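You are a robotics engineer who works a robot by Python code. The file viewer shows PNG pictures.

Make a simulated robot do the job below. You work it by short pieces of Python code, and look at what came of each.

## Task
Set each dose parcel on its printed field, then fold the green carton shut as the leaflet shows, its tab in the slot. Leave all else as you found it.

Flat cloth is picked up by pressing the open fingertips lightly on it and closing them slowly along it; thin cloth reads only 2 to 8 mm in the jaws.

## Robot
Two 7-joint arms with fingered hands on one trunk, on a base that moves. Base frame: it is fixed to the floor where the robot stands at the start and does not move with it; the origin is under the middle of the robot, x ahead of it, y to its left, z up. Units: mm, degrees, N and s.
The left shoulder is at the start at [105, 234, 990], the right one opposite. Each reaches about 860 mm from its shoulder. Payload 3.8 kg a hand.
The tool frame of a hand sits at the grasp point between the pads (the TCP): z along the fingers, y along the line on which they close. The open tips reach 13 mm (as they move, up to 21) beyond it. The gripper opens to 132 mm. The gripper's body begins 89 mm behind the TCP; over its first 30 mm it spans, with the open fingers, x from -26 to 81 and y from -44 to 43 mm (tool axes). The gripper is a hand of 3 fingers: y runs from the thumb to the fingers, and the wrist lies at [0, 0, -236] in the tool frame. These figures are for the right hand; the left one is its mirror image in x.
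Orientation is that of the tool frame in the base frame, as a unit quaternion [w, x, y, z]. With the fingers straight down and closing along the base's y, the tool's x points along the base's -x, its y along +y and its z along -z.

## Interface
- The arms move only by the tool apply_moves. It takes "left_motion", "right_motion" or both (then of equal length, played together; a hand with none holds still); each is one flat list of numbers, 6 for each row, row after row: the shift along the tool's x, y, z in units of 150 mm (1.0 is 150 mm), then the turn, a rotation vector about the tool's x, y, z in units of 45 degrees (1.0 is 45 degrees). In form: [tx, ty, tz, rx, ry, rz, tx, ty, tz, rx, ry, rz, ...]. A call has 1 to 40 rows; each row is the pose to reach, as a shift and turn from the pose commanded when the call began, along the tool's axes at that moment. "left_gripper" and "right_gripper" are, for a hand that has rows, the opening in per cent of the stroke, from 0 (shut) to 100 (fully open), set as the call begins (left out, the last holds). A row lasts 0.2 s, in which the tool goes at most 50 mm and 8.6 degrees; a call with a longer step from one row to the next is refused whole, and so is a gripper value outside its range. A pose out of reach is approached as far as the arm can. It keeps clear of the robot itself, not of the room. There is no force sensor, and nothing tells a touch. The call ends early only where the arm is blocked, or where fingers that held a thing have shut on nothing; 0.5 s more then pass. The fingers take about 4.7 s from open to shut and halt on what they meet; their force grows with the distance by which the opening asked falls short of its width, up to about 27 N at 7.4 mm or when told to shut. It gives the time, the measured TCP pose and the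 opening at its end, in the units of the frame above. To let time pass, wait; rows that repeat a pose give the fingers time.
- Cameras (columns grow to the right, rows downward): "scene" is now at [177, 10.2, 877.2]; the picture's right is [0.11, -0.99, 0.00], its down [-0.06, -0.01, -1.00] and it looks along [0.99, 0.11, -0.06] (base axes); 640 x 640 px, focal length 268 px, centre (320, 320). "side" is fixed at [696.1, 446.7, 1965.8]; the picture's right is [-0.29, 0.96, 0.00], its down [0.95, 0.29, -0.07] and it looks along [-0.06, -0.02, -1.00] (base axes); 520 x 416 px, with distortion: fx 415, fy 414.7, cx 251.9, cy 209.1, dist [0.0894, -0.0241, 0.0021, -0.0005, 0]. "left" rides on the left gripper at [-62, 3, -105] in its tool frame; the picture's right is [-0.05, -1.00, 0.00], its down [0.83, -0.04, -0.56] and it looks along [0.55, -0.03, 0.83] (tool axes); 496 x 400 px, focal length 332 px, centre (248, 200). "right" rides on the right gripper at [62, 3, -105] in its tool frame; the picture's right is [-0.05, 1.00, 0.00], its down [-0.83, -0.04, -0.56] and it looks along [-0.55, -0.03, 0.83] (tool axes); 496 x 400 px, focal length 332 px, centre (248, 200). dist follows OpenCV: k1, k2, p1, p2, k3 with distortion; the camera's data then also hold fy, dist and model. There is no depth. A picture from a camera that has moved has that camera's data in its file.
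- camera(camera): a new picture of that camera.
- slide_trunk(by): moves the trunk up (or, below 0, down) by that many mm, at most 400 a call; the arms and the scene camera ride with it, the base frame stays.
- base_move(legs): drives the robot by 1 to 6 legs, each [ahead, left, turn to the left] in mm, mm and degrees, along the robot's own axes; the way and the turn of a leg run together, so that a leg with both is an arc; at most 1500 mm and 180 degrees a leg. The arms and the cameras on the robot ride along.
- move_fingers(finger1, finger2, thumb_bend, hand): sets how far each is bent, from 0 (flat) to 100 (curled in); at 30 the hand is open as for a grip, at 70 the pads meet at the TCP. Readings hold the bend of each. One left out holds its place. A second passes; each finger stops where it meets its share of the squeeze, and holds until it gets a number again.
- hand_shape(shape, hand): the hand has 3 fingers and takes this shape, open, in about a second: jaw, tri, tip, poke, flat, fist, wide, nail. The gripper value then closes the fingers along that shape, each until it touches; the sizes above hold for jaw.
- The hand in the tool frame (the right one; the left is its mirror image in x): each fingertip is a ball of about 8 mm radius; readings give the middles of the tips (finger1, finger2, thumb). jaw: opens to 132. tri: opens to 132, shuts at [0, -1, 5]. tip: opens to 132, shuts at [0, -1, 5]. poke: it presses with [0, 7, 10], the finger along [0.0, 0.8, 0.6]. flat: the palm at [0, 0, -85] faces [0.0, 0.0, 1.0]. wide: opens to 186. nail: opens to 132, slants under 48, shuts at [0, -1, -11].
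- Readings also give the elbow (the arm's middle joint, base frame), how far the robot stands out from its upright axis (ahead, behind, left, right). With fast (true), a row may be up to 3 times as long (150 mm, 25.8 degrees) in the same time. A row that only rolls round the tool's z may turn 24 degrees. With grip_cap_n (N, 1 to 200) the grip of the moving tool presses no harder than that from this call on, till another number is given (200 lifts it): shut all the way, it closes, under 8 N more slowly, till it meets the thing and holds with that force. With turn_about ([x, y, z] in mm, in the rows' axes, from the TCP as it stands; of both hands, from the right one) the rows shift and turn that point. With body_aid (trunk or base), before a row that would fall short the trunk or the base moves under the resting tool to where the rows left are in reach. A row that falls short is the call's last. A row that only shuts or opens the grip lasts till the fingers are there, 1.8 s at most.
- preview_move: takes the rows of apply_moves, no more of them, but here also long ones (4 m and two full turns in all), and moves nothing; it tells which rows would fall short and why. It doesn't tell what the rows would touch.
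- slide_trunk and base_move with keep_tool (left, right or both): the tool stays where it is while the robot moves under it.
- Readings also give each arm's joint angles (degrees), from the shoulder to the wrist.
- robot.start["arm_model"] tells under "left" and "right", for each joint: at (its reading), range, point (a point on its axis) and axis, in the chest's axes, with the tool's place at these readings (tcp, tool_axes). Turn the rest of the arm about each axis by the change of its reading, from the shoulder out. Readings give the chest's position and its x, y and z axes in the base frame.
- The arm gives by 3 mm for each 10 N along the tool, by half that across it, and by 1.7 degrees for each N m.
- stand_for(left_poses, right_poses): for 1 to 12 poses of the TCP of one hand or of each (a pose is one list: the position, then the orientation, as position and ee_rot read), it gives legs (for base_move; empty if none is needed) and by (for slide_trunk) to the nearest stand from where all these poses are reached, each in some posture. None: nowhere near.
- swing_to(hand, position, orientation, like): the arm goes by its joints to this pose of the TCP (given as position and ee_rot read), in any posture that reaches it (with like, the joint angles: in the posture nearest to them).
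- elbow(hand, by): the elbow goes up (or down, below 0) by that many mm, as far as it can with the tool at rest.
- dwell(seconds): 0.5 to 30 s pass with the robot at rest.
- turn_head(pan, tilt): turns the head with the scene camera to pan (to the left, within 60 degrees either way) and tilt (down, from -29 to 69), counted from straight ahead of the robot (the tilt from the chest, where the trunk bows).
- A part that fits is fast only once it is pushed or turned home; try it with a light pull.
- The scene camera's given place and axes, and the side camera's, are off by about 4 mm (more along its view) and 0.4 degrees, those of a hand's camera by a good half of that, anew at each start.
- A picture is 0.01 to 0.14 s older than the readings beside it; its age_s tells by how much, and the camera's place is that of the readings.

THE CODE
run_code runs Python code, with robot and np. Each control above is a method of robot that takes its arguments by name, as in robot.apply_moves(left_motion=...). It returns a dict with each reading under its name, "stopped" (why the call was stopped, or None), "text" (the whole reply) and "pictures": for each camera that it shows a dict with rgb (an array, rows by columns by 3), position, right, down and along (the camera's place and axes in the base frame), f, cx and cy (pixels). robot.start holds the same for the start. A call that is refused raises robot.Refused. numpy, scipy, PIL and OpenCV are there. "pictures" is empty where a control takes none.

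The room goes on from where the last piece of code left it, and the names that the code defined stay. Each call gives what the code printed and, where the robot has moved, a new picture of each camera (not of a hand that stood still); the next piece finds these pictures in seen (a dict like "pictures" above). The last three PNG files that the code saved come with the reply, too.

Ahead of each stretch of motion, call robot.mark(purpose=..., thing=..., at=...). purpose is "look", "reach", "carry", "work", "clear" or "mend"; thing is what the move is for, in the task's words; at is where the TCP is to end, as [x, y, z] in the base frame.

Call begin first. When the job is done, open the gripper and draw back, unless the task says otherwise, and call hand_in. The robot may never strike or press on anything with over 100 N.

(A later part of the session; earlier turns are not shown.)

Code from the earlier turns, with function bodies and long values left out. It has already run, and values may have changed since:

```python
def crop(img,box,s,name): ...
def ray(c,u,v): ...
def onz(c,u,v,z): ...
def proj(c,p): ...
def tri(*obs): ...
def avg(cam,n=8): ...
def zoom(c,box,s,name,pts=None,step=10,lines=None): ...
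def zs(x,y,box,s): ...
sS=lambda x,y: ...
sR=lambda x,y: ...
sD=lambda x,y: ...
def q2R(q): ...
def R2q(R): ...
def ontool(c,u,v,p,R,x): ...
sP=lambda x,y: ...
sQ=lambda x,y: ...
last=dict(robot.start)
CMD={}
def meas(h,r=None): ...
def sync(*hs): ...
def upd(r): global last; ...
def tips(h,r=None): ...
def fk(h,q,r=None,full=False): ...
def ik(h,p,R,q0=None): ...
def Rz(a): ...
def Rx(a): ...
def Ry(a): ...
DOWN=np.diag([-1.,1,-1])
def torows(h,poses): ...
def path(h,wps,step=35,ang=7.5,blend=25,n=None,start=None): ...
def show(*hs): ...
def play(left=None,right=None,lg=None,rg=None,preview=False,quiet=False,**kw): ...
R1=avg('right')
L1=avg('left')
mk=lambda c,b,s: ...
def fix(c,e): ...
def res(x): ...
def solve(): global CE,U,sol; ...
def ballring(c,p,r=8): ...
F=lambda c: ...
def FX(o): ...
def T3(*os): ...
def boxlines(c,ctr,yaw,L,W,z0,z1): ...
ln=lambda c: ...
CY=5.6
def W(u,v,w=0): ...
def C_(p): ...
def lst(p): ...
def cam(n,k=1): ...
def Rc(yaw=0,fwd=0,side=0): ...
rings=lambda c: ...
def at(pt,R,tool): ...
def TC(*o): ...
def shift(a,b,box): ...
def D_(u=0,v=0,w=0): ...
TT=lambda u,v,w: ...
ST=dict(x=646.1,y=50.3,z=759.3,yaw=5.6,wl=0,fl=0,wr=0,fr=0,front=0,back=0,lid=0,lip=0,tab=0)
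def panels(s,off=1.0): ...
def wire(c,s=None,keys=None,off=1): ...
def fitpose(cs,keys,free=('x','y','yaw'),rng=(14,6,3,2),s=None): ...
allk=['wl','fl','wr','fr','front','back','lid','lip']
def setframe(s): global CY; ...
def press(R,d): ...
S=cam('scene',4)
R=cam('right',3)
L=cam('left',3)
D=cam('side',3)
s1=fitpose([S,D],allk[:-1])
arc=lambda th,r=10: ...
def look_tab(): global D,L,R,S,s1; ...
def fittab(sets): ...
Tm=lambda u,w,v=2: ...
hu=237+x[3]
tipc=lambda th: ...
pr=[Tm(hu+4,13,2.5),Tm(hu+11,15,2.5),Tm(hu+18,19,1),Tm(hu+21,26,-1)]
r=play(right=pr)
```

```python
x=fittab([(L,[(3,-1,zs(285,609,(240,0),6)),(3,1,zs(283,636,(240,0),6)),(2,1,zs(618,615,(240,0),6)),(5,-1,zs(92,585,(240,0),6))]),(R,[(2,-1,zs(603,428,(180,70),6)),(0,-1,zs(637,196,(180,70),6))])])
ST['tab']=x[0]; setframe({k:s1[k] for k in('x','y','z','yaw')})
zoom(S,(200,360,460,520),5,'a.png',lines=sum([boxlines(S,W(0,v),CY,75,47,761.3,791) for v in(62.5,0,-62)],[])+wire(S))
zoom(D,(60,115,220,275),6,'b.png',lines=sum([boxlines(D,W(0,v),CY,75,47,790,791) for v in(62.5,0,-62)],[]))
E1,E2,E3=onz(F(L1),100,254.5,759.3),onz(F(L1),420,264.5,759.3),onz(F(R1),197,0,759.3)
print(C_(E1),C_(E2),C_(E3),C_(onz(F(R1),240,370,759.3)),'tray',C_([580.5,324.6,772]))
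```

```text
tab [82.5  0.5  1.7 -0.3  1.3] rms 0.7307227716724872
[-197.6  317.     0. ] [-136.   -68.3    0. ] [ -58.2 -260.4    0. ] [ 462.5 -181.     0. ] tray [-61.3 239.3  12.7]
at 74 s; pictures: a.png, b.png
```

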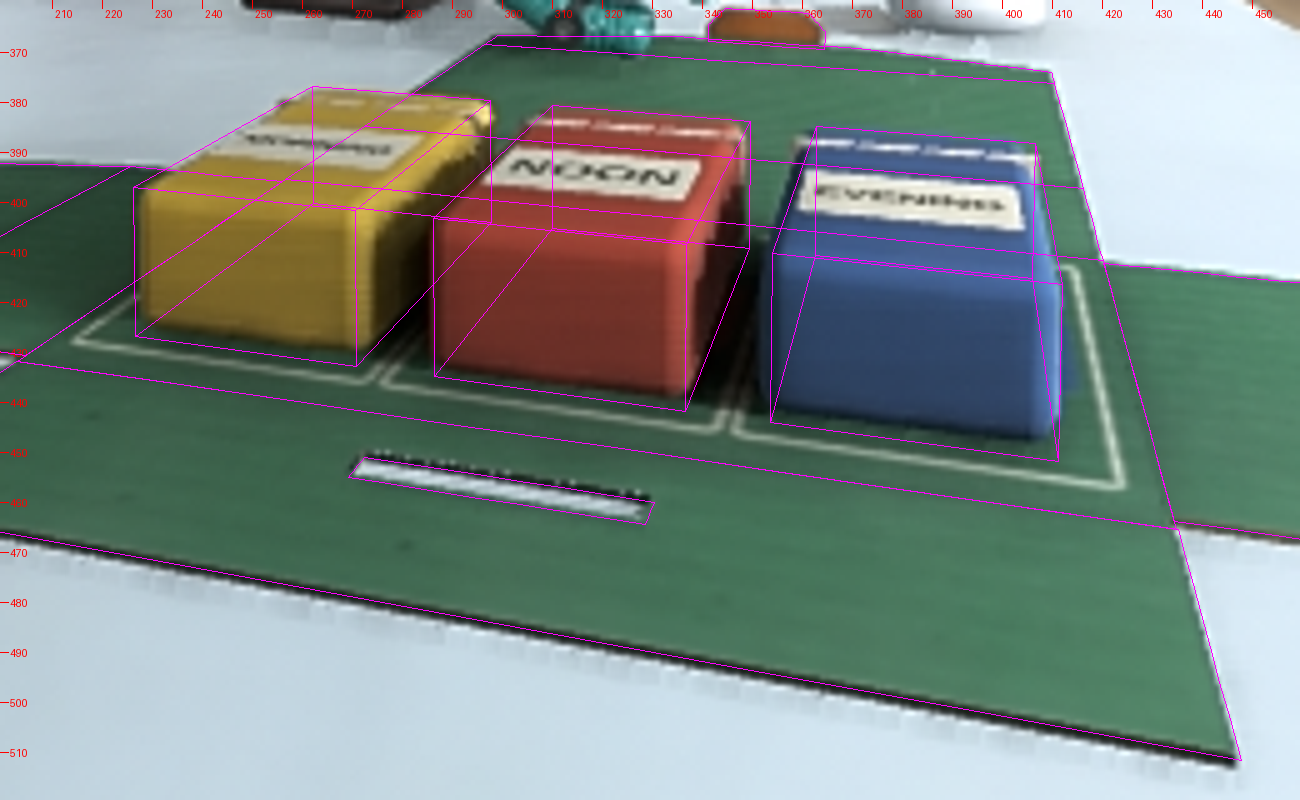

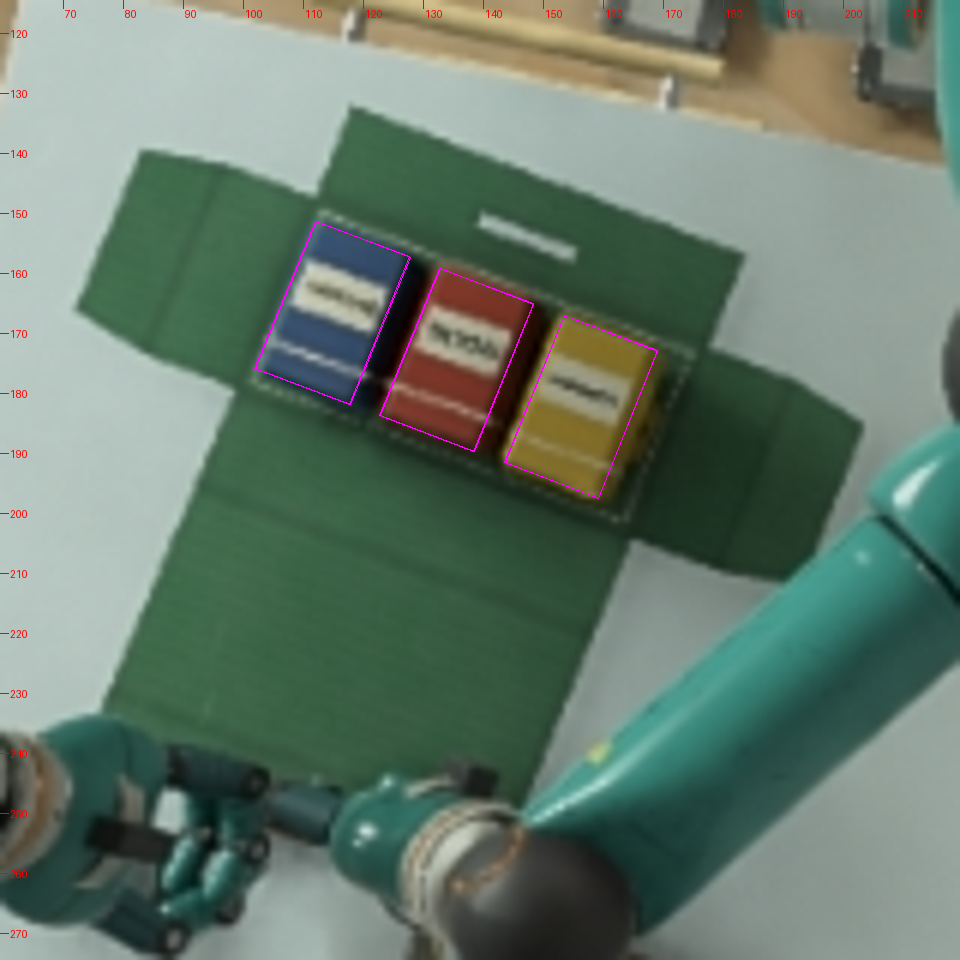

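```python
def Rs(side,roll=0,yawz=0): return Rz(CY+yawz)@Ry(-roll)@Rx(side)@DOWN
F2=np.array([12,70,5.]); TH=np.array([0,-71.3,4.])
pose=lambda pt,R,tool:lst(at(pt,R,tool))+R2q(R)
LP=[pose(W(0,195,10),Rs(-59,20),F2),pose(W(0,93,40),Rs(-59,20),F2),pose(W(-25,70,44),Rs(0,8),F2),pose(W(-30,70,44),Rs(0,45),F2),pose(W(-100,70,60),Rs(0,45),F2),pose(W(-90,-85,13),Rs(20,45),TH)]
RP=[pose(W(0,-195,10),Rs(67,20),TH),pose(W(0,-93,40),Rs(75,20),TH),pose(W(20,-65,57),Rs(80,10),TH),pose(W(-105,-90,10),Rs(67,20,-30),TH),pose(W(-62,-90,33),Rs(75,20,-30),TH),pose(W(170,-105,10),Rs(67,20),TH),pose(W(190,-80,50),Rs(85,20,-10),TH),pose(W(50,-80,140),Rs(75,0),TH),pose(W(-20,-80,62),Rs(30,0),TH)]
for h,PP in(('left',LP),('right',RP)):
    q=None
    for p in PP:
        q,e=ik(h,np.array(p[:3]),q2R(p[3:]),q); print(h,q,round(e,1),'wrist',fk(h,q,full=True)[2][5],'elbow',fk(h,q,full=True)[2][3])
print(robot.stand_for(left_poses=LP,right_poses=RP)['text'])
play(left=[(np.array(p[:3]),q2R(p[3:])) for p in LP],right=[(np.array(RP[0][:3]),q2R(RP[0][3:]))],preview=True)
play(right=[(np.array(p[:3]),q2R(p[3:])) for p in RP],left=[(np.array(LP[0][:3]),q2R(LP[0][3:]))],preview=True)
```

```text
left [ 45.   59.6  11.4 111.3 -65.7  83.1 -72.5] 0.0 wrist [598.3 450.4 946.6] elbow [342.9 520.  807.4]
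left [ 56.3  55.7   0.5 122.6 -75.1  75.5 -54.2] 0.0 wrist [591.7 348.6 976.6] elbow [395.  494.5 804.8]
left [103.4  41.2 -46.9 120.1 -99.9 114.   -4.2] 0.0 wrist [ 579.6   84.9 1044. ] elbow [564.9 357.5 921.9]
left [ 112.8   42.2  -69.4  143.  -130.5  114.    17.2] 16.7 wrist [449.5  76.  988.9] elbow [574.5 346.5 962.8]
left [ 132.8   32.1  -78.   143.  -107.1  114.    41.3] 48.9 wrist [ 397.4   33.1 1013.6] elbow [ 583.3  263.5 1056.3]
left [ 140.9   16.   -93.9  140.  -101.   114.    63.1] 0.0 wrist [353.3  -0.9 949.3] elbow [ 569.   166.1 1072.1]
right [ 32.4  41.9  18.8 138.4  94.7 -74.5 -49.8] 0.0 wrist [ 546.6 -302.1  919.2] elbow [ 355.  -424.7  725. ]
right [ 44.9  33.5   4.3 138.6  83.1 -70.3 -41.2] 0.0 wrist [ 561.6 -221.3  922.5] elbow [ 412.6 -361.5  704.3]
right [ 52.   30.8   2.8 129.5  87.1 -70.  -36. ] 0.0 wrist [ 608.  -206.8  926.5] elbow [ 446.9 -334.7  709.3]
right [-24.4 -22.  -40.4 143.   34.5 -35.  -97.6] 100.7 wrist [335.3 -65.  796.2] elbow [  38.8 -104.2  789.4]
right [ 23.9   0.7   0.1 143.   60.  -65.8 -59.8] 85.9 wrist [ 488.2 -179.9  828.1] elbow [ 252.5 -221.3  648.7]
right [ 63.9  24.5   9.9 104.   76.1 -86.1 -59.6] 0.0 wrist [ 722.1 -223.3  919.2] elbow [ 499.6 -283.1  728.4]
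right [ 63.1  17.7  15.9 102.3  80.4 -77.4 -64. ] 0.0 wrist [ 724.8 -229.3  895.8] elbow [ 488.4 -252.   714. ]
right [ 72.5  26.1  12.3 119.9  87.  -91.  -17. ] 0.0 wrist [ 657.1 -214.4 1030.4] elbow [ 537.8 -274.9  762.8]
right [  88.    27.8  -19.1  123.1   74.7 -114.     6.6] 0.0 wrist [ 597.2  -55.  1065. ] elbow [ 588.6 -237.4  828.1]
legs: [[-75.0, 0.0, 0.0]]
by: 100.0
left hand would fall short: row 4, 5, 6 (row 4: joint 4, 6 at its end (1 is at the shoulder); short by 3.0 mm and 7.0 degrees; the last pose is in reach with the trunk moved by -150.0 mm; with body_aid the robot looks for a place from which the rows are in reach)
left fingertips at the last pose, as now bent (base frame): [[523.0, 84.0, 801.0], [506.0, 85.0, 784.0], [520.0, 55.0, 785.0]]
right fingertips at the last pose, as now bent (base frame): [[580.0, -118.0, 823.0], [603.0, -119.0, 831.0], [593.0, -94.0, 827.0]]
right hand would fall short: row 4, 5, 6 (row 4: joint 4 at its end (1 is at the shoulder); short by 101.0 mm and 31.0 degrees; another posture of the arm reaches the last pose; with body_aid the robot looks for a place from which the rows are in reach)
left fingertips at the last pose, as now bent (base frame): [[642.0, 247.0, 822.0], [619.0, 248.0, 814.0], [621.0, 234.0, 843.0]]
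right fingertips at the last pose, as now bent (base frame): [[590.0, 35.0, 874.0], [614.0, 33.0, 874.0], [604.0, 54.0, 859.0]]
at 74 s; pictures: scene, side
```

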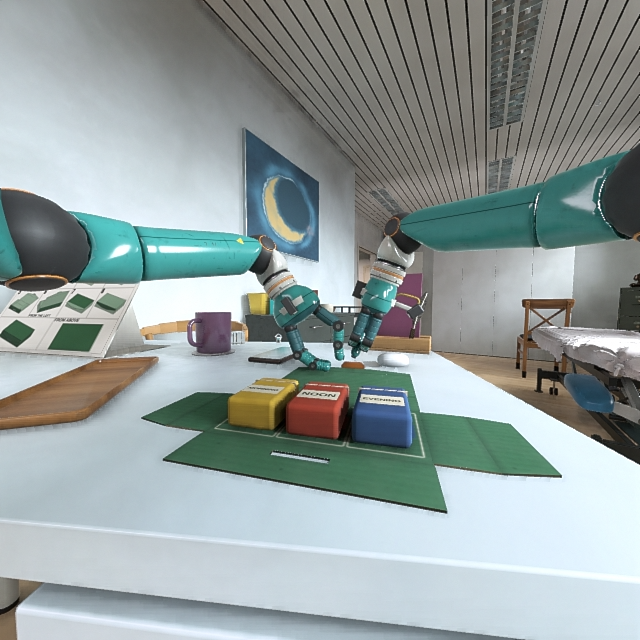

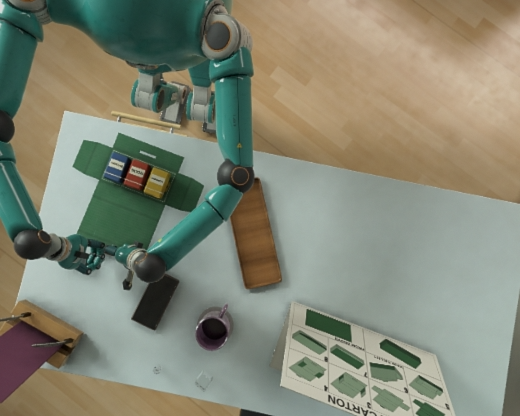

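```python
p0,R0h=CMD['left']; q0=(p0-press(R0h,7),R0h)
pl=[q0]+path('left',[(q0[0]+[0,0,25],R0h),(W(170,110,90),Rs(-45,8))],start=q0,step=28,blend=15)
p1,R1h=CMD['right']
pr=path('right',[(p1+[0,0,25],R1h),(W(185,-70,100),Rc(55,8,33))],step=28,blend=15)
pl=[q0]+path('left',[(q0[0]+[0,0,25],R0h),(W(170,110,90),Rs(-45,8))],start=q0,step=28,blend=15,n=len(pr)-1)
robot.mark(purpose='clear',thing="green carton's tab",at=lst(pr[-1][0]))
play(left=pl,right=pr)
robot.mark(purpose='reach',thing="green carton's side walls",at=lst(W(70,110,90)))
r=upd(robot.base_move(legs=[[-112,100,-8.8]])); sync(); print(r['text'])
print(C_(CMD['left'][0]),C_(CMD['right'][0]))
```

```text
left pos [800.5 179.9 848.8] err [-2.5 -0.7 -0.5] rot err [ 0.2  0.1 -0.1] gap 14.4 bend [66.0, 66.0, 65.0] 
   tips [[-12.5, 14.4, 4.5], [11.6, 14.6, 4.9], [0.1, -16.3, 4.0]] q [99.1, 60.5, -44.2, 73.4, -64.6, 79.7, -68.7]
right pos [805.5  -2.3 858.8] err [-0.8 -2.3 -0.5] rot err [ 0.1 -0.2 -0.2] gap 13.7 bend [89.0, 89.0, 69.0] 
   tips [[12.5, -16.8, -25.4], [-12.6, -16.8, -24.8], [0.3, -7.6, -1.0]] q [110.1, 62.4, -57.7, 92.8, 97.5, -68.6, -79.1]
time_s: 78.0
left_position: [709.9, 182.5, 849.3]
left_ee_rot: [0.022, 0.128, 0.914, -0.385]
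left_finger_gap: 14.4
left_shape: jaw
left_bend: [66.0, 66.0, 65.0]
left_fingertips: [[-12.5, 14.4, 4.5], [11.6, 14.6, 4.9], [0.1, -16.3, 4.0]]
left_joint angles: [99.2, 60.5, -44.2, 73.4, -64.6, 79.8, -68.7]
left_elbow: [467.1, 499.0, 950.2]
right_position: [684.0, 2.1, 858.7]
right_ee_rot: [0.215, -0.328, 0.898, 0.199]
right_finger_gap: 13.7
right_shape: fingers
right_bend: [89.0, 89.0, 69.0]
right_fingertips: [[12.5, -16.8, -25.4], [-12.6, -16.8, -24.8], [0.3, -7.6, -1.0]]
right_joint angles: [110.1, 62.4, -57.7, 92.7, 97.6, -68.6, -79.3]
right_elbow: [419.4, -327.3, 994.9]
trunk travel left (down, up): [-282.0, 199.0]
robot x, y, heading: [72.0, 105.5, -4.0]
stands out: [720.0, 293.0, 491.0, 479.0]
chest position: [128.0, 104.2, 985.7]
chest axes: [[0.8317, -0.0581, -0.5521], [0.0696, 0.9976, -0.0002], [0.5508, -0.0382, 0.8338]]
head pan, tilt: [6.3, 3.4]
[ 77.  105.9  90. ] [ 62.8 -75.8  99.4]
at 78 s; pictures: scene, right, left, side
```

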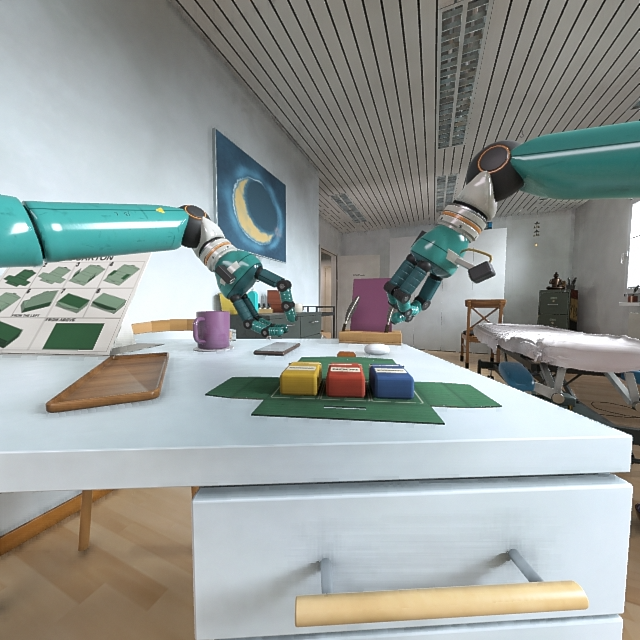

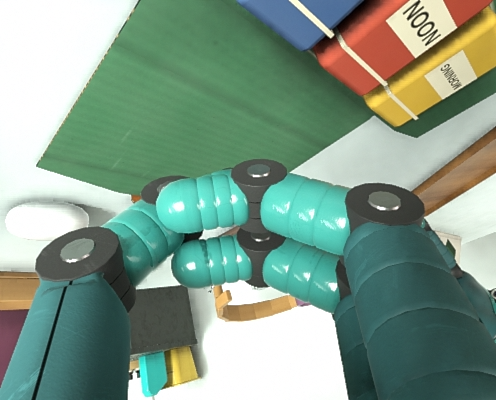

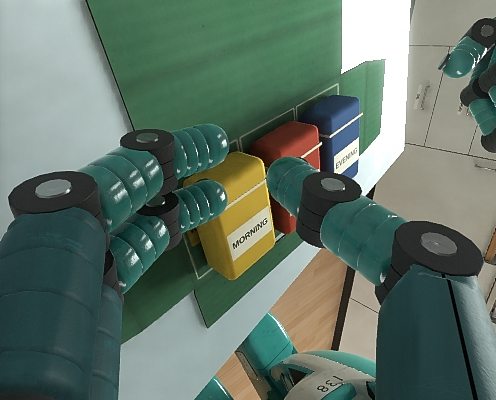

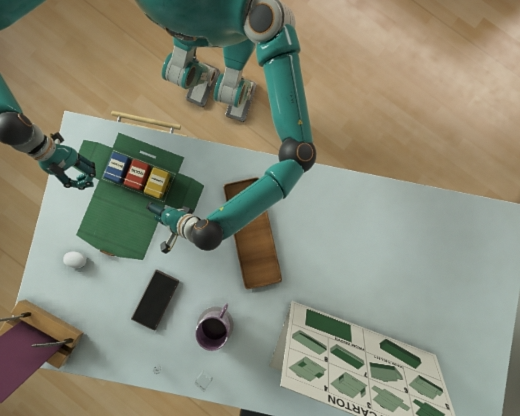

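```python
RLw=Rs(-60,20); RRw=Rs(69,20)
PL=lambda u,v,w,R=None:(at(W(u,v,w),RLw if R is None else R,F2),RLw if R is None else R)
PR=lambda u,v,w,R=None:(at(W(u,v,w),RRw if R is None else R,TH),RRw if R is None else R)
robot.mark(purpose='reach',thing="green carton's side walls",at=lst(PR(0,-198,18)[0]))
upd(robot.hand_shape(shape='jaw',hand='right'))
pr=path('right',[PR(3,-198,40),PR(3,-198,18)],step=30,blend=10,n=19)
pl=path('left',[PL(3,198,40),PL(3,198,18)],step=30,blend=10,n=19)
play(left=pl,right=pr,preview=True)
play(left=pl,right=pr,lg=94,rg=94,grip_cap_n=200)
def look(fit=None,free=('x','y','yaw')):
    global S,R,L,D,s1
    print('L',C_(tips('left')).tolist().__class__(np.round(C_(tips('left')),1).tolist()),'R',np.round(C_(tips('right')),1).tolist(),'elbows',last['left_elbow'],last['right_elbow'])
    S=cam('scene',5);R=cam('right',3);L=cam('left',3);D=cam('side',4)
    if fit: s1=fitpose([S,D],fit,free=free,rng=(8,4,2))
look(allk)
zoom(S,(150,300,560,440),3.4,'a.png',lines=wire(S,s1)+rings(S),step=20)
zoom(L,(0,60,300,340),3,'b.png',lines=wire(L,s1),step=20)
zoom(R,(0,60,300,340),3,'c.png',lines=wire(R,s1),step=20)
```

```text
every row is in reach
left fingertips at the last pose, as now bent (base frame): [[646.0, 252.0, 831.0], [623.0, 253.0, 822.0], [624.0, 238.0, 852.0]]
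right fingertips at the last pose, as now bent (base frame): [[565.0, -60.0, 896.0], [588.0, -61.0, 904.0], [618.0, -116.0, 776.0]]
left pos [628.1 249.1 840.8] err [-1.6 -0.2  0.1] rot err [ 0.1  0.1 -0.1] gap 123.6 bend [33.0, 33.0, 32.0] 
   tips [[-12.9, 69.3, 5.6], [12.1, 69.8, 4.6], [0.8, -72.1, 5.0]] q [62.7, 80.5, -22.8, 102.3, -48.9, 55.6, -81.4]
right pos [595.5 -92.7 842. ] err [ 0.9 -0.   0.8] rot err [-0.1 -0.1  0. ] gap 123.1 bend [32.0, 32.0, 33.0] 
   tips [[12.3, 69.5, 5.8], [-11.5, 70.4, 4.0], [-0.3, -70.9, 4.7]] q [63.7, 80.5, -29.0, 100.8, 144.7, -52.9, -94.1]
L [[24.6, 196.8, 26.8], [1.1, 198.0, 18.4], [-30.2, 126.7, 137.6]] R [[-52.5, -145.7, 137.4], [-30.7, -147.1, 147.0], [4.3, -197.3, 19.1]] elbows [350.0, 612.3, 921.6] [276.9, -431.6, 919.8]
{'x': 626.01, 'y': 81.66, 'yaw': -3.74} n [227, 259] rms 0.78
at 84 s; pictures: scene, right, left, side, a.png, b.png, c.png
```

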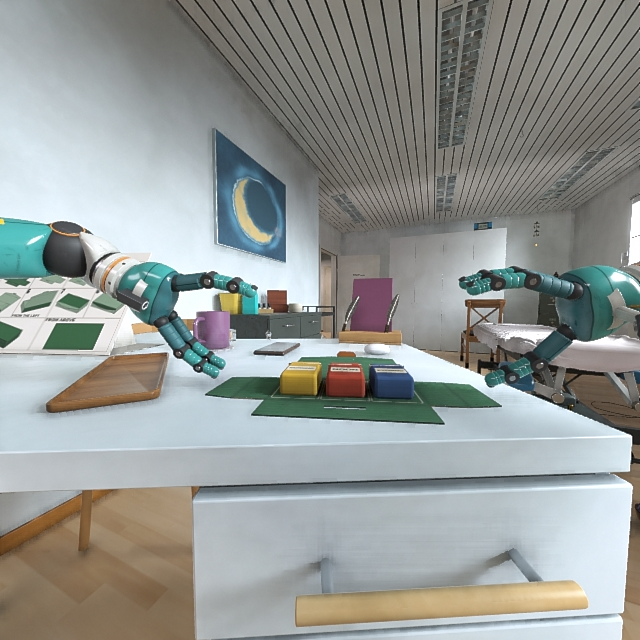

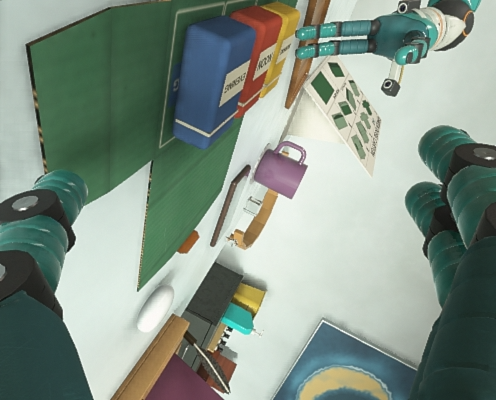

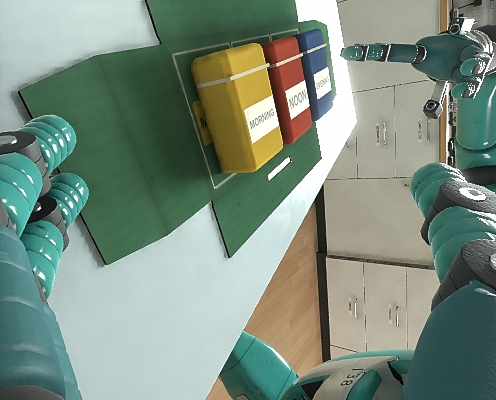

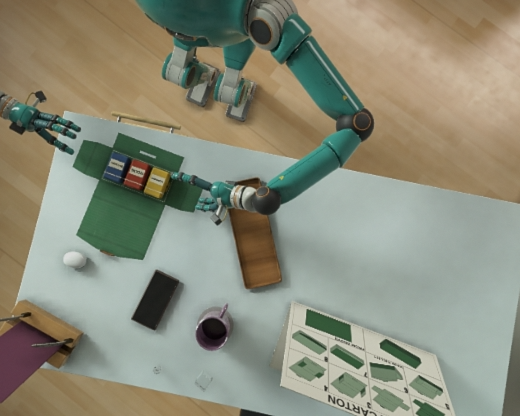

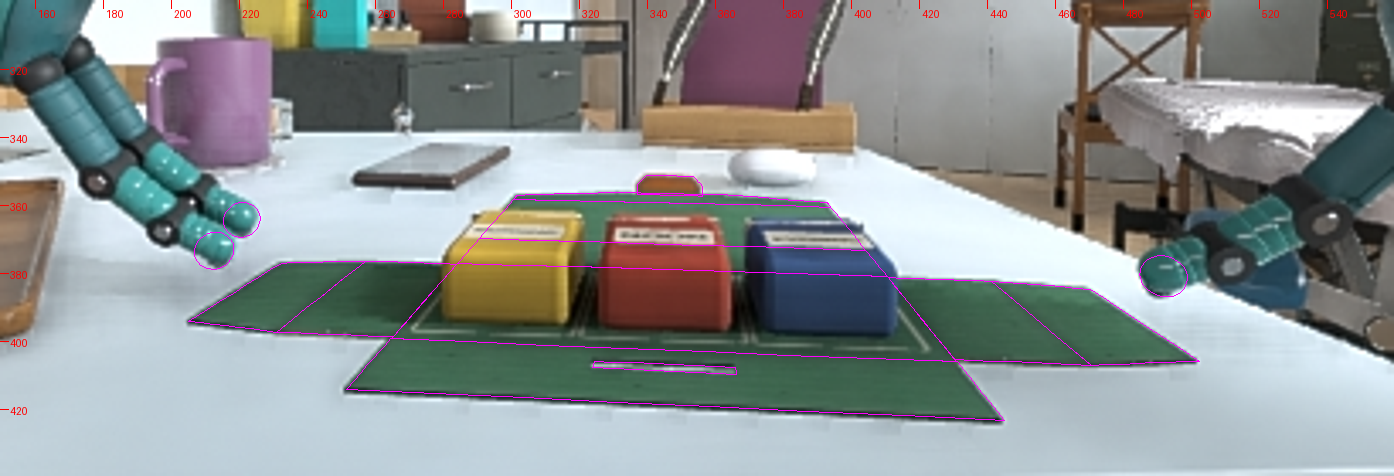

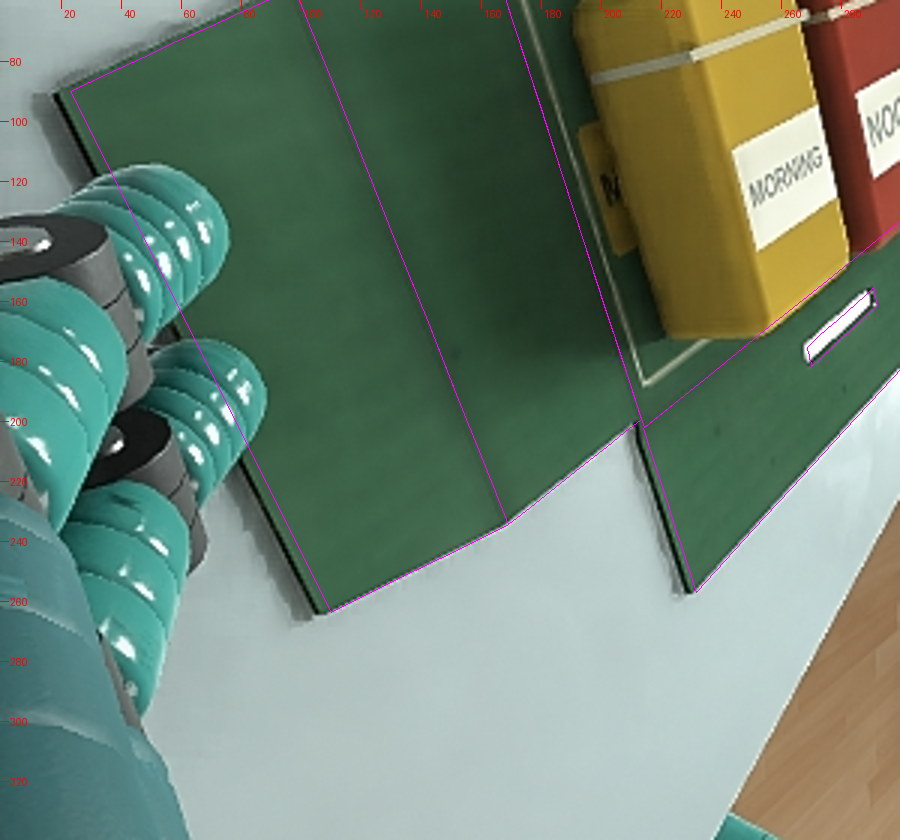

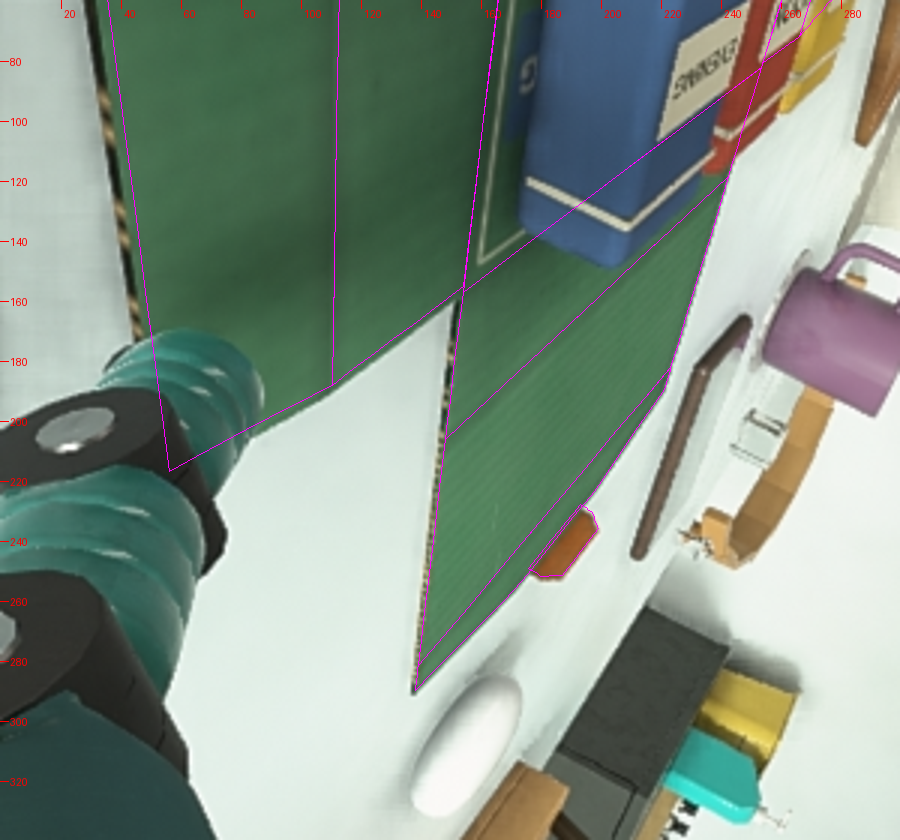

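```python
setframe({k:s1[k] for k in('x','y','z','yaw')})
def both(pts,dl=0,dr=0): return [PL(4,v,w+dl) for v,w in pts],[PR(2,-v,w+dr) for v,w in pts]
ar=lambda a,r,c=(104.8,8.8):(c[0]+r*np.cos(np.radians(a)),c[1]+r*np.sin(np.radians(a)))
pts=[(197,12),(196,7.8),(193.5,7.4),(190.5,7.4),(188,7.5)]+[ar(a,r) for a,r in[(1.5,82.7),(5,82.2),(10,81.7),(17,81.2),(25,80.7)]]
pl,pr=both(pts,0,1.0)
robot.mark(purpose='work',thing="green carton's side walls",at=lst(pr[-1][0]))
play(left=pl,right=pr)
look(['front','back','lid'])
zoom(S,(150,300,560,440),3.4,'a.png',step=20)
```

```text
left pos [628.7 233.6 867. ] err [-0.6  4.6  1.4] rot err [ 0.8 -0.2  0.3] gap 124.9 bend [33.0, 31.0, 32.0] 
   tips [[-12.9, 69.3, 5.6], [12.1, 73.0, 3.9], [0.8, -72.1, 5.0]] q [68.1, 80.7, -24.3, 104.1, -51.5, 55.5, -75.0]
right pos [594.5 -76.8 869.2] err [-0.1 -4.   2.1] rot err [-0.8 -0.2 -0.3] gap 124.2 bend [32.0, 32.0, 32.0] 
   tips [[12.3, 69.5, 5.8], [-11.5, 70.4, 4.0], [-0.5, -72.3, 3.9]] q [68.3, 81.7, -30.4, 103.8, 143.0, -50.8, -88.2]
L [[26.3, 182.5, 53.6], [3.6, 185.8, 42.8], [-28.4, 110.6, 163.2]] R [[-54.2, -129.0, 164.2], [-32.4, -130.3, 173.8], [3.1, -183.4, 45.7]] elbows [361.8, 606.9, 933.4] [286.3, -429.6, 935.4]
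{'x': 627.06, 'y': 82.72, 'yaw': -3.79} n [61, 124] rms 0.51
at 86 s; pictures: scene, right, left, side, a.png
```

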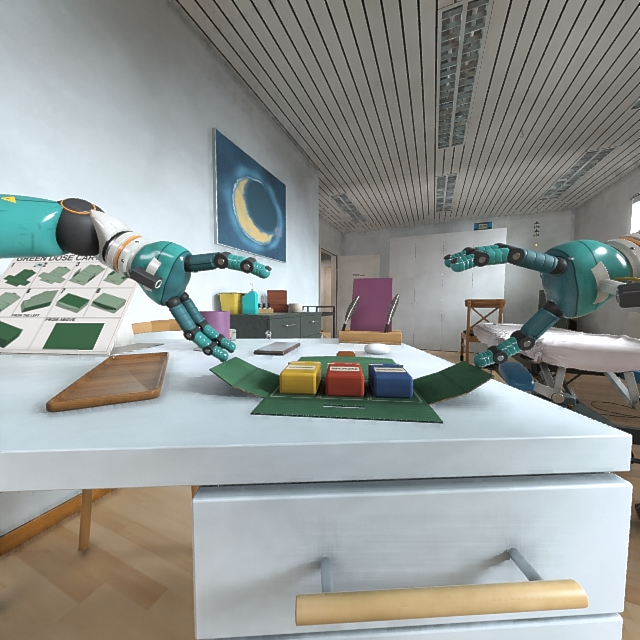

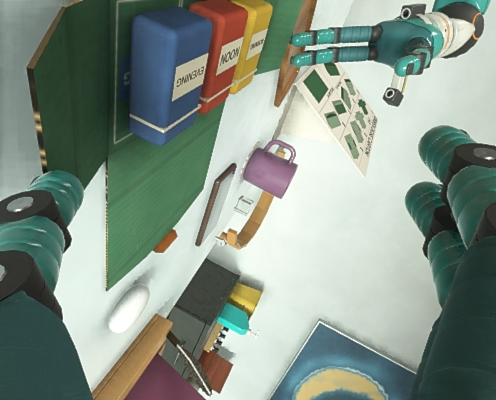

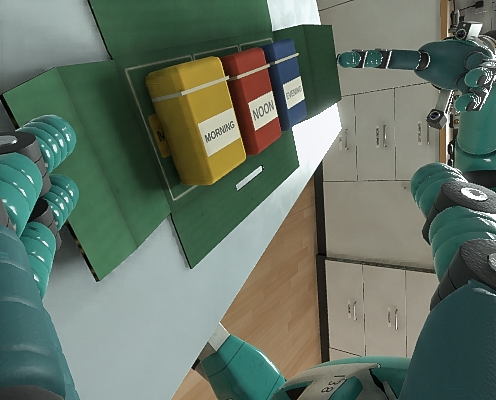

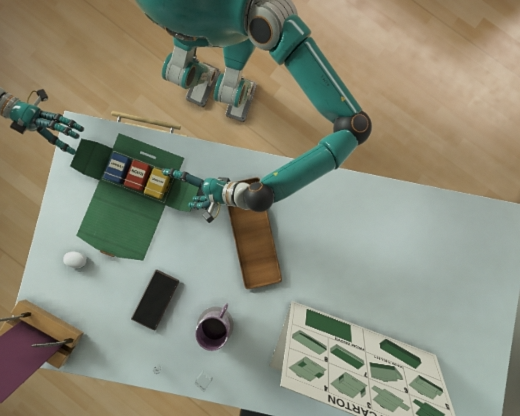

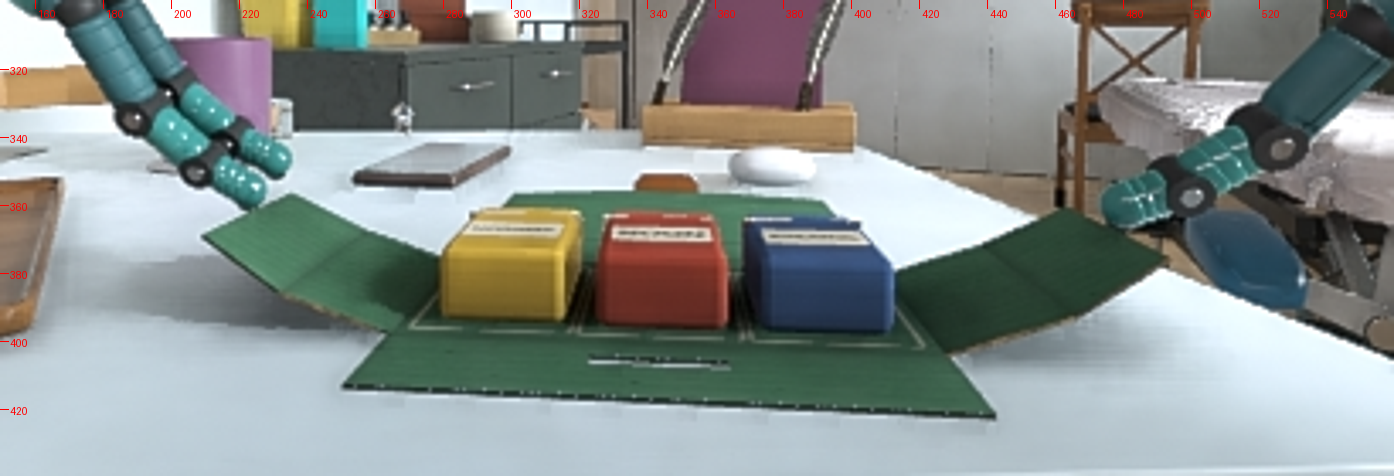

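```python
s0={**ST,'wl':18,'fl':16,'wr':18,'fr':16}
s2=fitpose([S,D,L,R],allk[:-1],free=('x','y','z','yaw','wl','fl','wr','fr'),s=s0,rng=(8,4,2))
s3=fitpose([S,D,L,R],allk[:-1],free=('x','y','z','yaw','wl','fl','wr','fr','front','back'),s=s2,rng=(4,2))
zoom(S,(190,330,350,430),8,'a.png',lines=wire(S,s3))
zoom(S,(350,330,510,430),8,'b.png',lines=wire(S,s3))
zoom(R,(0,0,300,300),3,'c.png',lines=wire(R,s3),step=20)
```

```text
{'x': 626.16, 'y': 83.61, 'z': 759.84, 'yaw': -3.75, 'wl': 19.88, 'fl': 8.24, 'wr': 22.95, 'fr': 2.9} n [137, 194, 140, 82] rms 0.77
{'x': 626.15, 'y': 83.39, 'z': 759.25, 'yaw': -3.76, 'wl': 20.75, 'fl': 7.35, 'wr': 23.86, 'fr': 1.89, 'front': 0.68, 'back': 0.98} n [147, 193, 141, 82] rms 0.82
at 86 s; pictures: a.png, b.png, c.png
```

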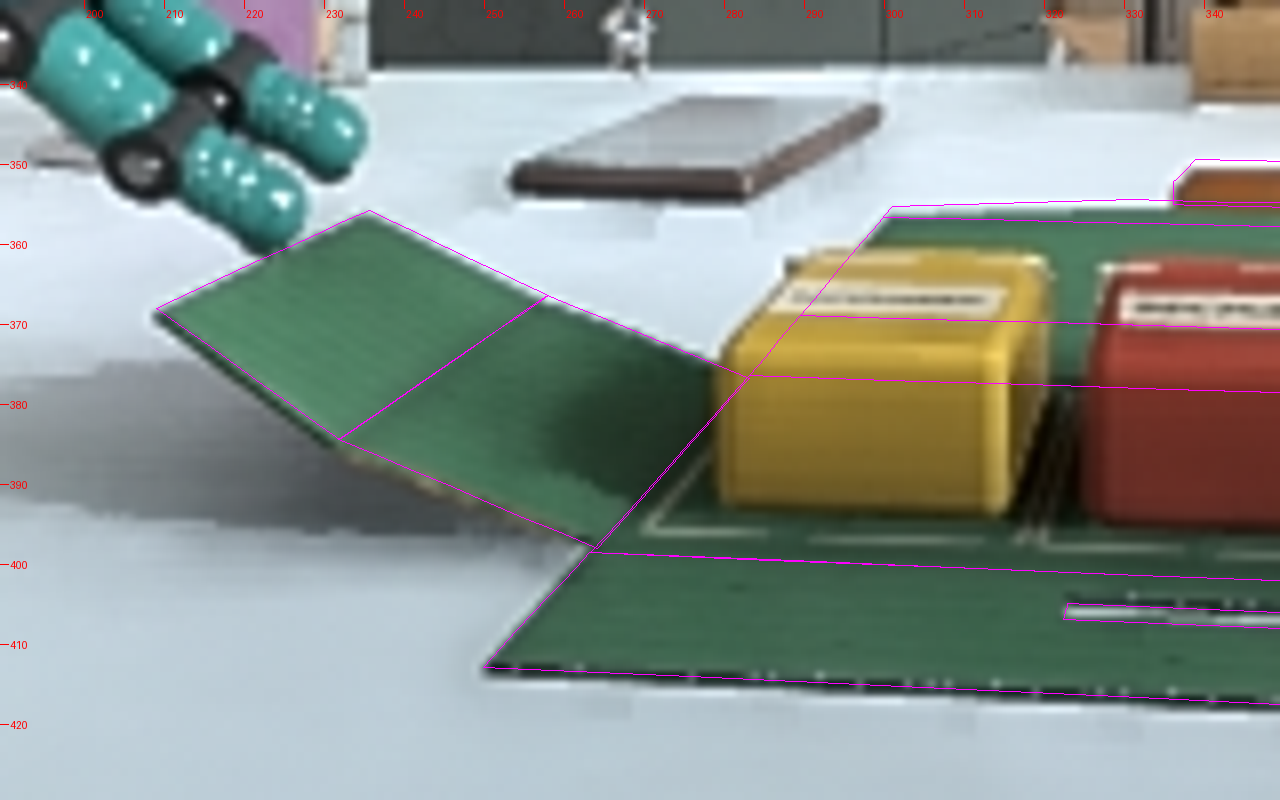

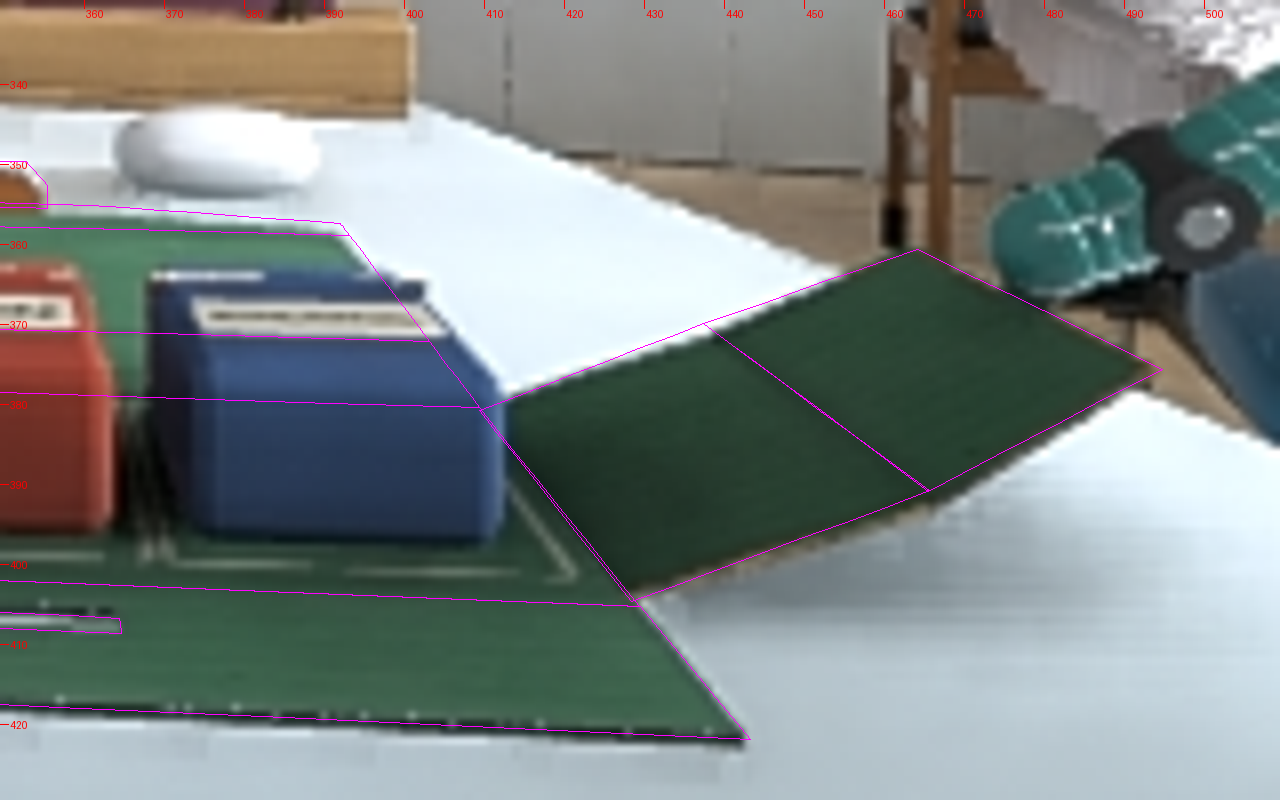

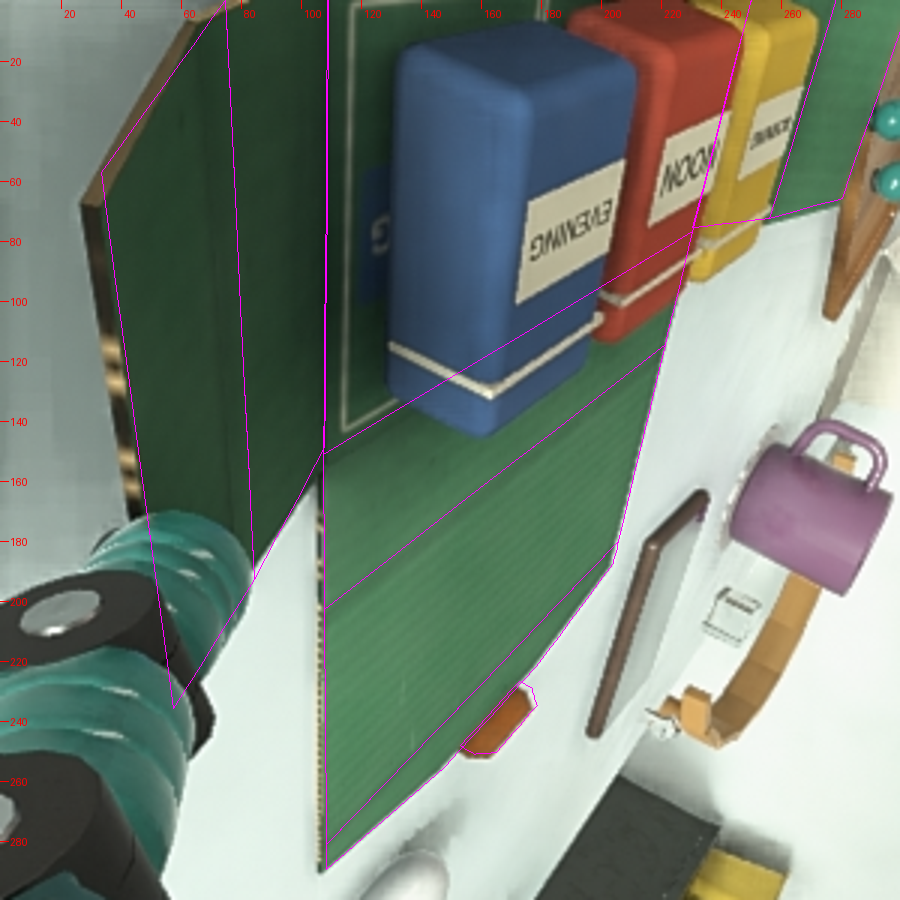

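```python
setframe({'x':626.1,'y':82.6,'z':759.3,'yaw':-3.75})
def tipvw(a,b,s=39.5):
    a,c=np.radians(a),np.radians(a+b); return np.array([101.3+45.5*np.cos(a)+s*np.cos(c),1+45.5*np.sin(a)+s*np.sin(c)])
ab=[(22,18),(27,24),(35,30),(44,37),(53,44),(62,50),(71,55),(80,60),(88,63),(93,65)]
pl=[];pr=[]
for i,(a,b) in enumerate(ab):
    f=(i+1)/len(ab); v,w=tipvw(a,b); k=min(1,(i+1)/4); g_=max(0,(f-.3)/.7)
    ov=0.8+3.2*k; ow=7.0+1.5*f
    pl.append(PL(4,v+ov,w+ow,Rs(-60,20-11*g_))); pr.append(PR(2,-(v+ov+1),w+ow+1,Rs(69+4*g_,20+6*g_)))
print(np.array([C_(p+R_@F2) for p,R_ in [CMD['left']]+pl]))
play(left=pl,right=pr,preview=True)
robot.mark(purpose='work',thing="green carton's side walls",at=lst(pr[-1][0]))
play(left=pl,right=pr)
look(['front','back','lid'])
zoom(S,(220,240,480,440),4.5,'a.png',step=20)
```

```text
[[  4.  177.   42.9]
 [  4.  175.3  50.6]
 [  4.  169.1  59.7]
 [  4.  158.5  70.3]
 [  4.  144.2  79.2]
 [  4.  127.9  84.3]
 [  4.  111.9  85.7]
 [  4.   96.9  84. ]
 [  4.   82.9  79.4]
 [  4.   72.3  74. ]
 [  4.   66.3  69.7]]
every row is in reach
left fingertips at the last pose, as now bent (base frame): [[657.0, 147.0, 834.0], [634.0, 151.0, 827.0], [622.0, 79.0, 953.0]]
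right fingertips at the last pose, as now bent (base frame): [[557.0, 62.0, 947.0], [579.0, 60.0, 957.0], [625.0, 15.0, 830.0]]
left pos [633.8 118.1 892.2] err [-0.6  0.3 -1.1] rot err [ 0.2  0.2 -0. ] gap 124.0 bend [33.0, 33.0, 32.0] 
   tips [[-12.9, 69.3, 5.6], [12.0, 69.0, 5.9], [0.8, -72.1, 5.0]] q [89.6, 67.6, -39.1, 101.0, -61.0, 56.2, -50.8]
right pos [594.9  34.6 893.3] err [0.4 0.3 0.9] rot err [-0.1  0.1 -0.1] gap 123.5 bend [32.0, 32.0, 33.0] 
   tips [[12.3, 69.5, 5.8], [-11.5, 70.4, 4.0], [0.2, -70.6, 3.6]] q [78.8, 71.9, -38.1, 111.3, 130.5, -37.5, -77.9]
L [[27.8, 65.9, 72.9], [3.1, 65.5, 69.2], [-4.6, -4.6, 191.9]] R [[-67.3, -24.0, 186.9], [-46.5, -25.4, 198.5], [1.7, -67.3, 72.2]] elbows [437.1, 538.1, 933.4] [334.6, -397.1, 914.1]
{'x': 625.99, 'y': 82.8, 'yaw': -3.72} n [67, 107] rms 0.67
at 89 s; pictures: scene, right, left, side, a.png
```

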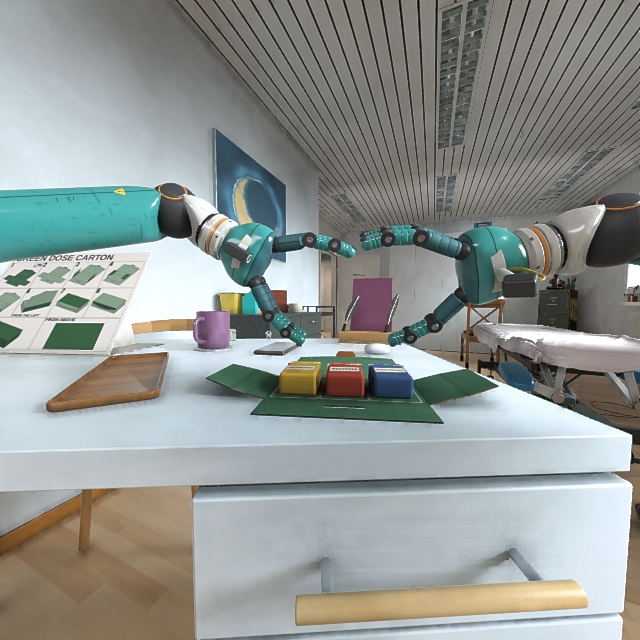

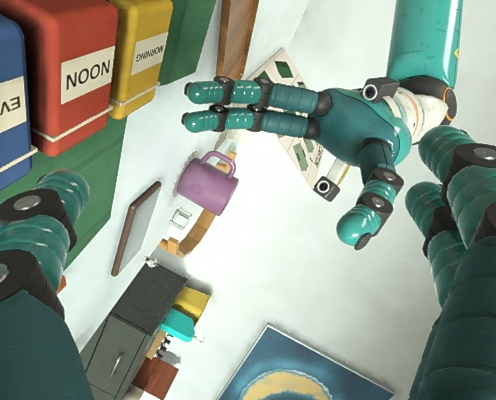

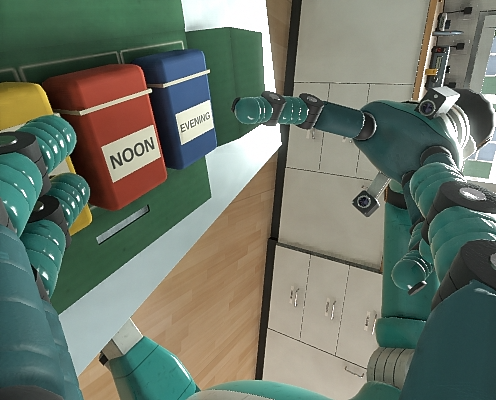

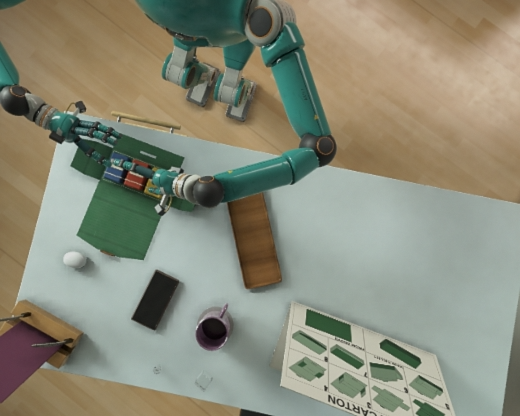

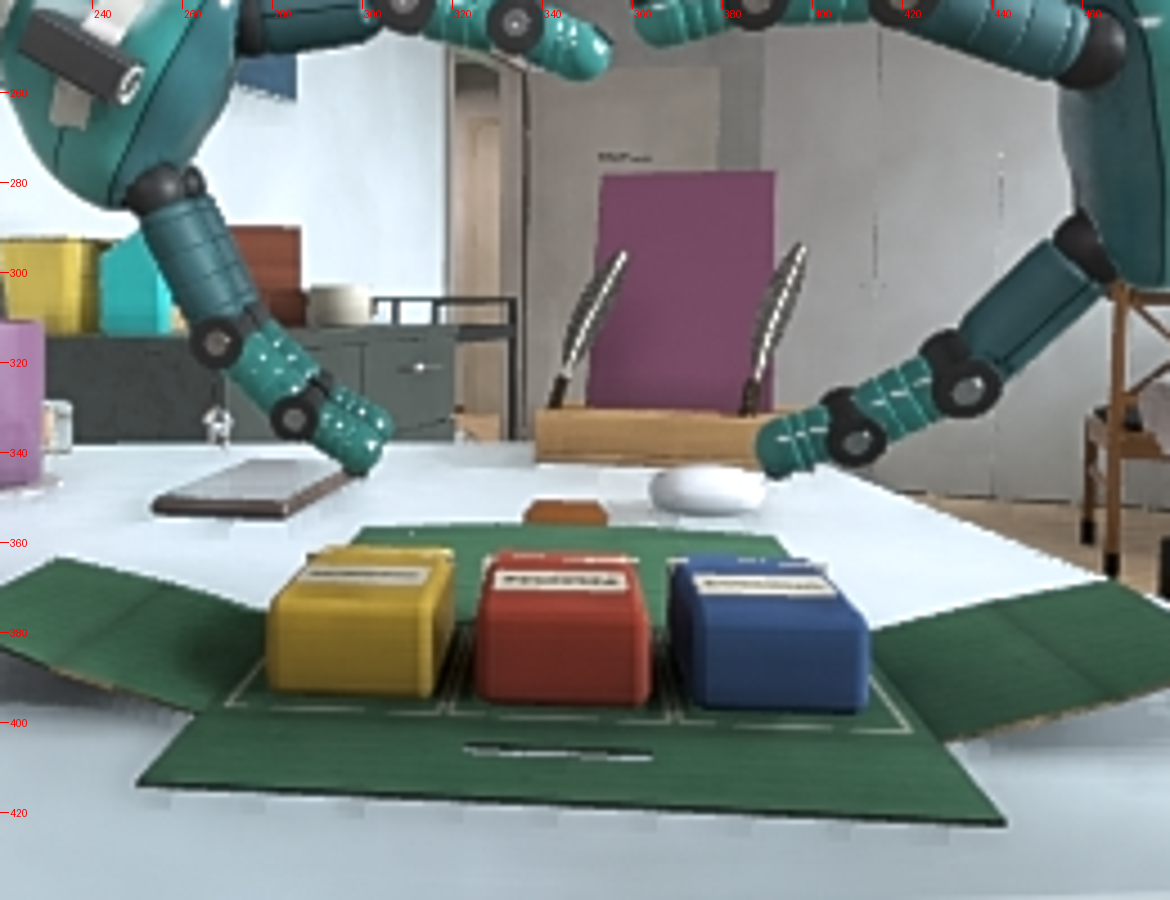

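```python
s0={**ST,'wl':16,'fl':3,'wr':16,'fr':3}
s2=fitpose([S,D],allk[:-1],free=('x','y','yaw','wl','fl','wr','fr'),s=s0,rng=(8,4,2))
print(tipvw(s2['wl'],s2['fl']),tipvw(s2['wr'],s2['fr']))
zoom(S,(190,330,510,430),4.5,'a.png',lines=wire(S,s2))
zoom(L,(215,75,335,145),8,'b.png',lines=rings(L))
zoom(R,(170,65,290,145),8,'c.png',lines=rings(R))
```

```text
{'x': 626.02, 'y': 82.92, 'yaw': -3.7, 'wl': 17.64, 'fl': -3.35, 'wr': 18.97, 'fr': -5.32} n [148, 153] rms 0.68
[182.9  24.5] [182.7  25.1]
at 89 s; pictures: a.png, b.png, c.png
```

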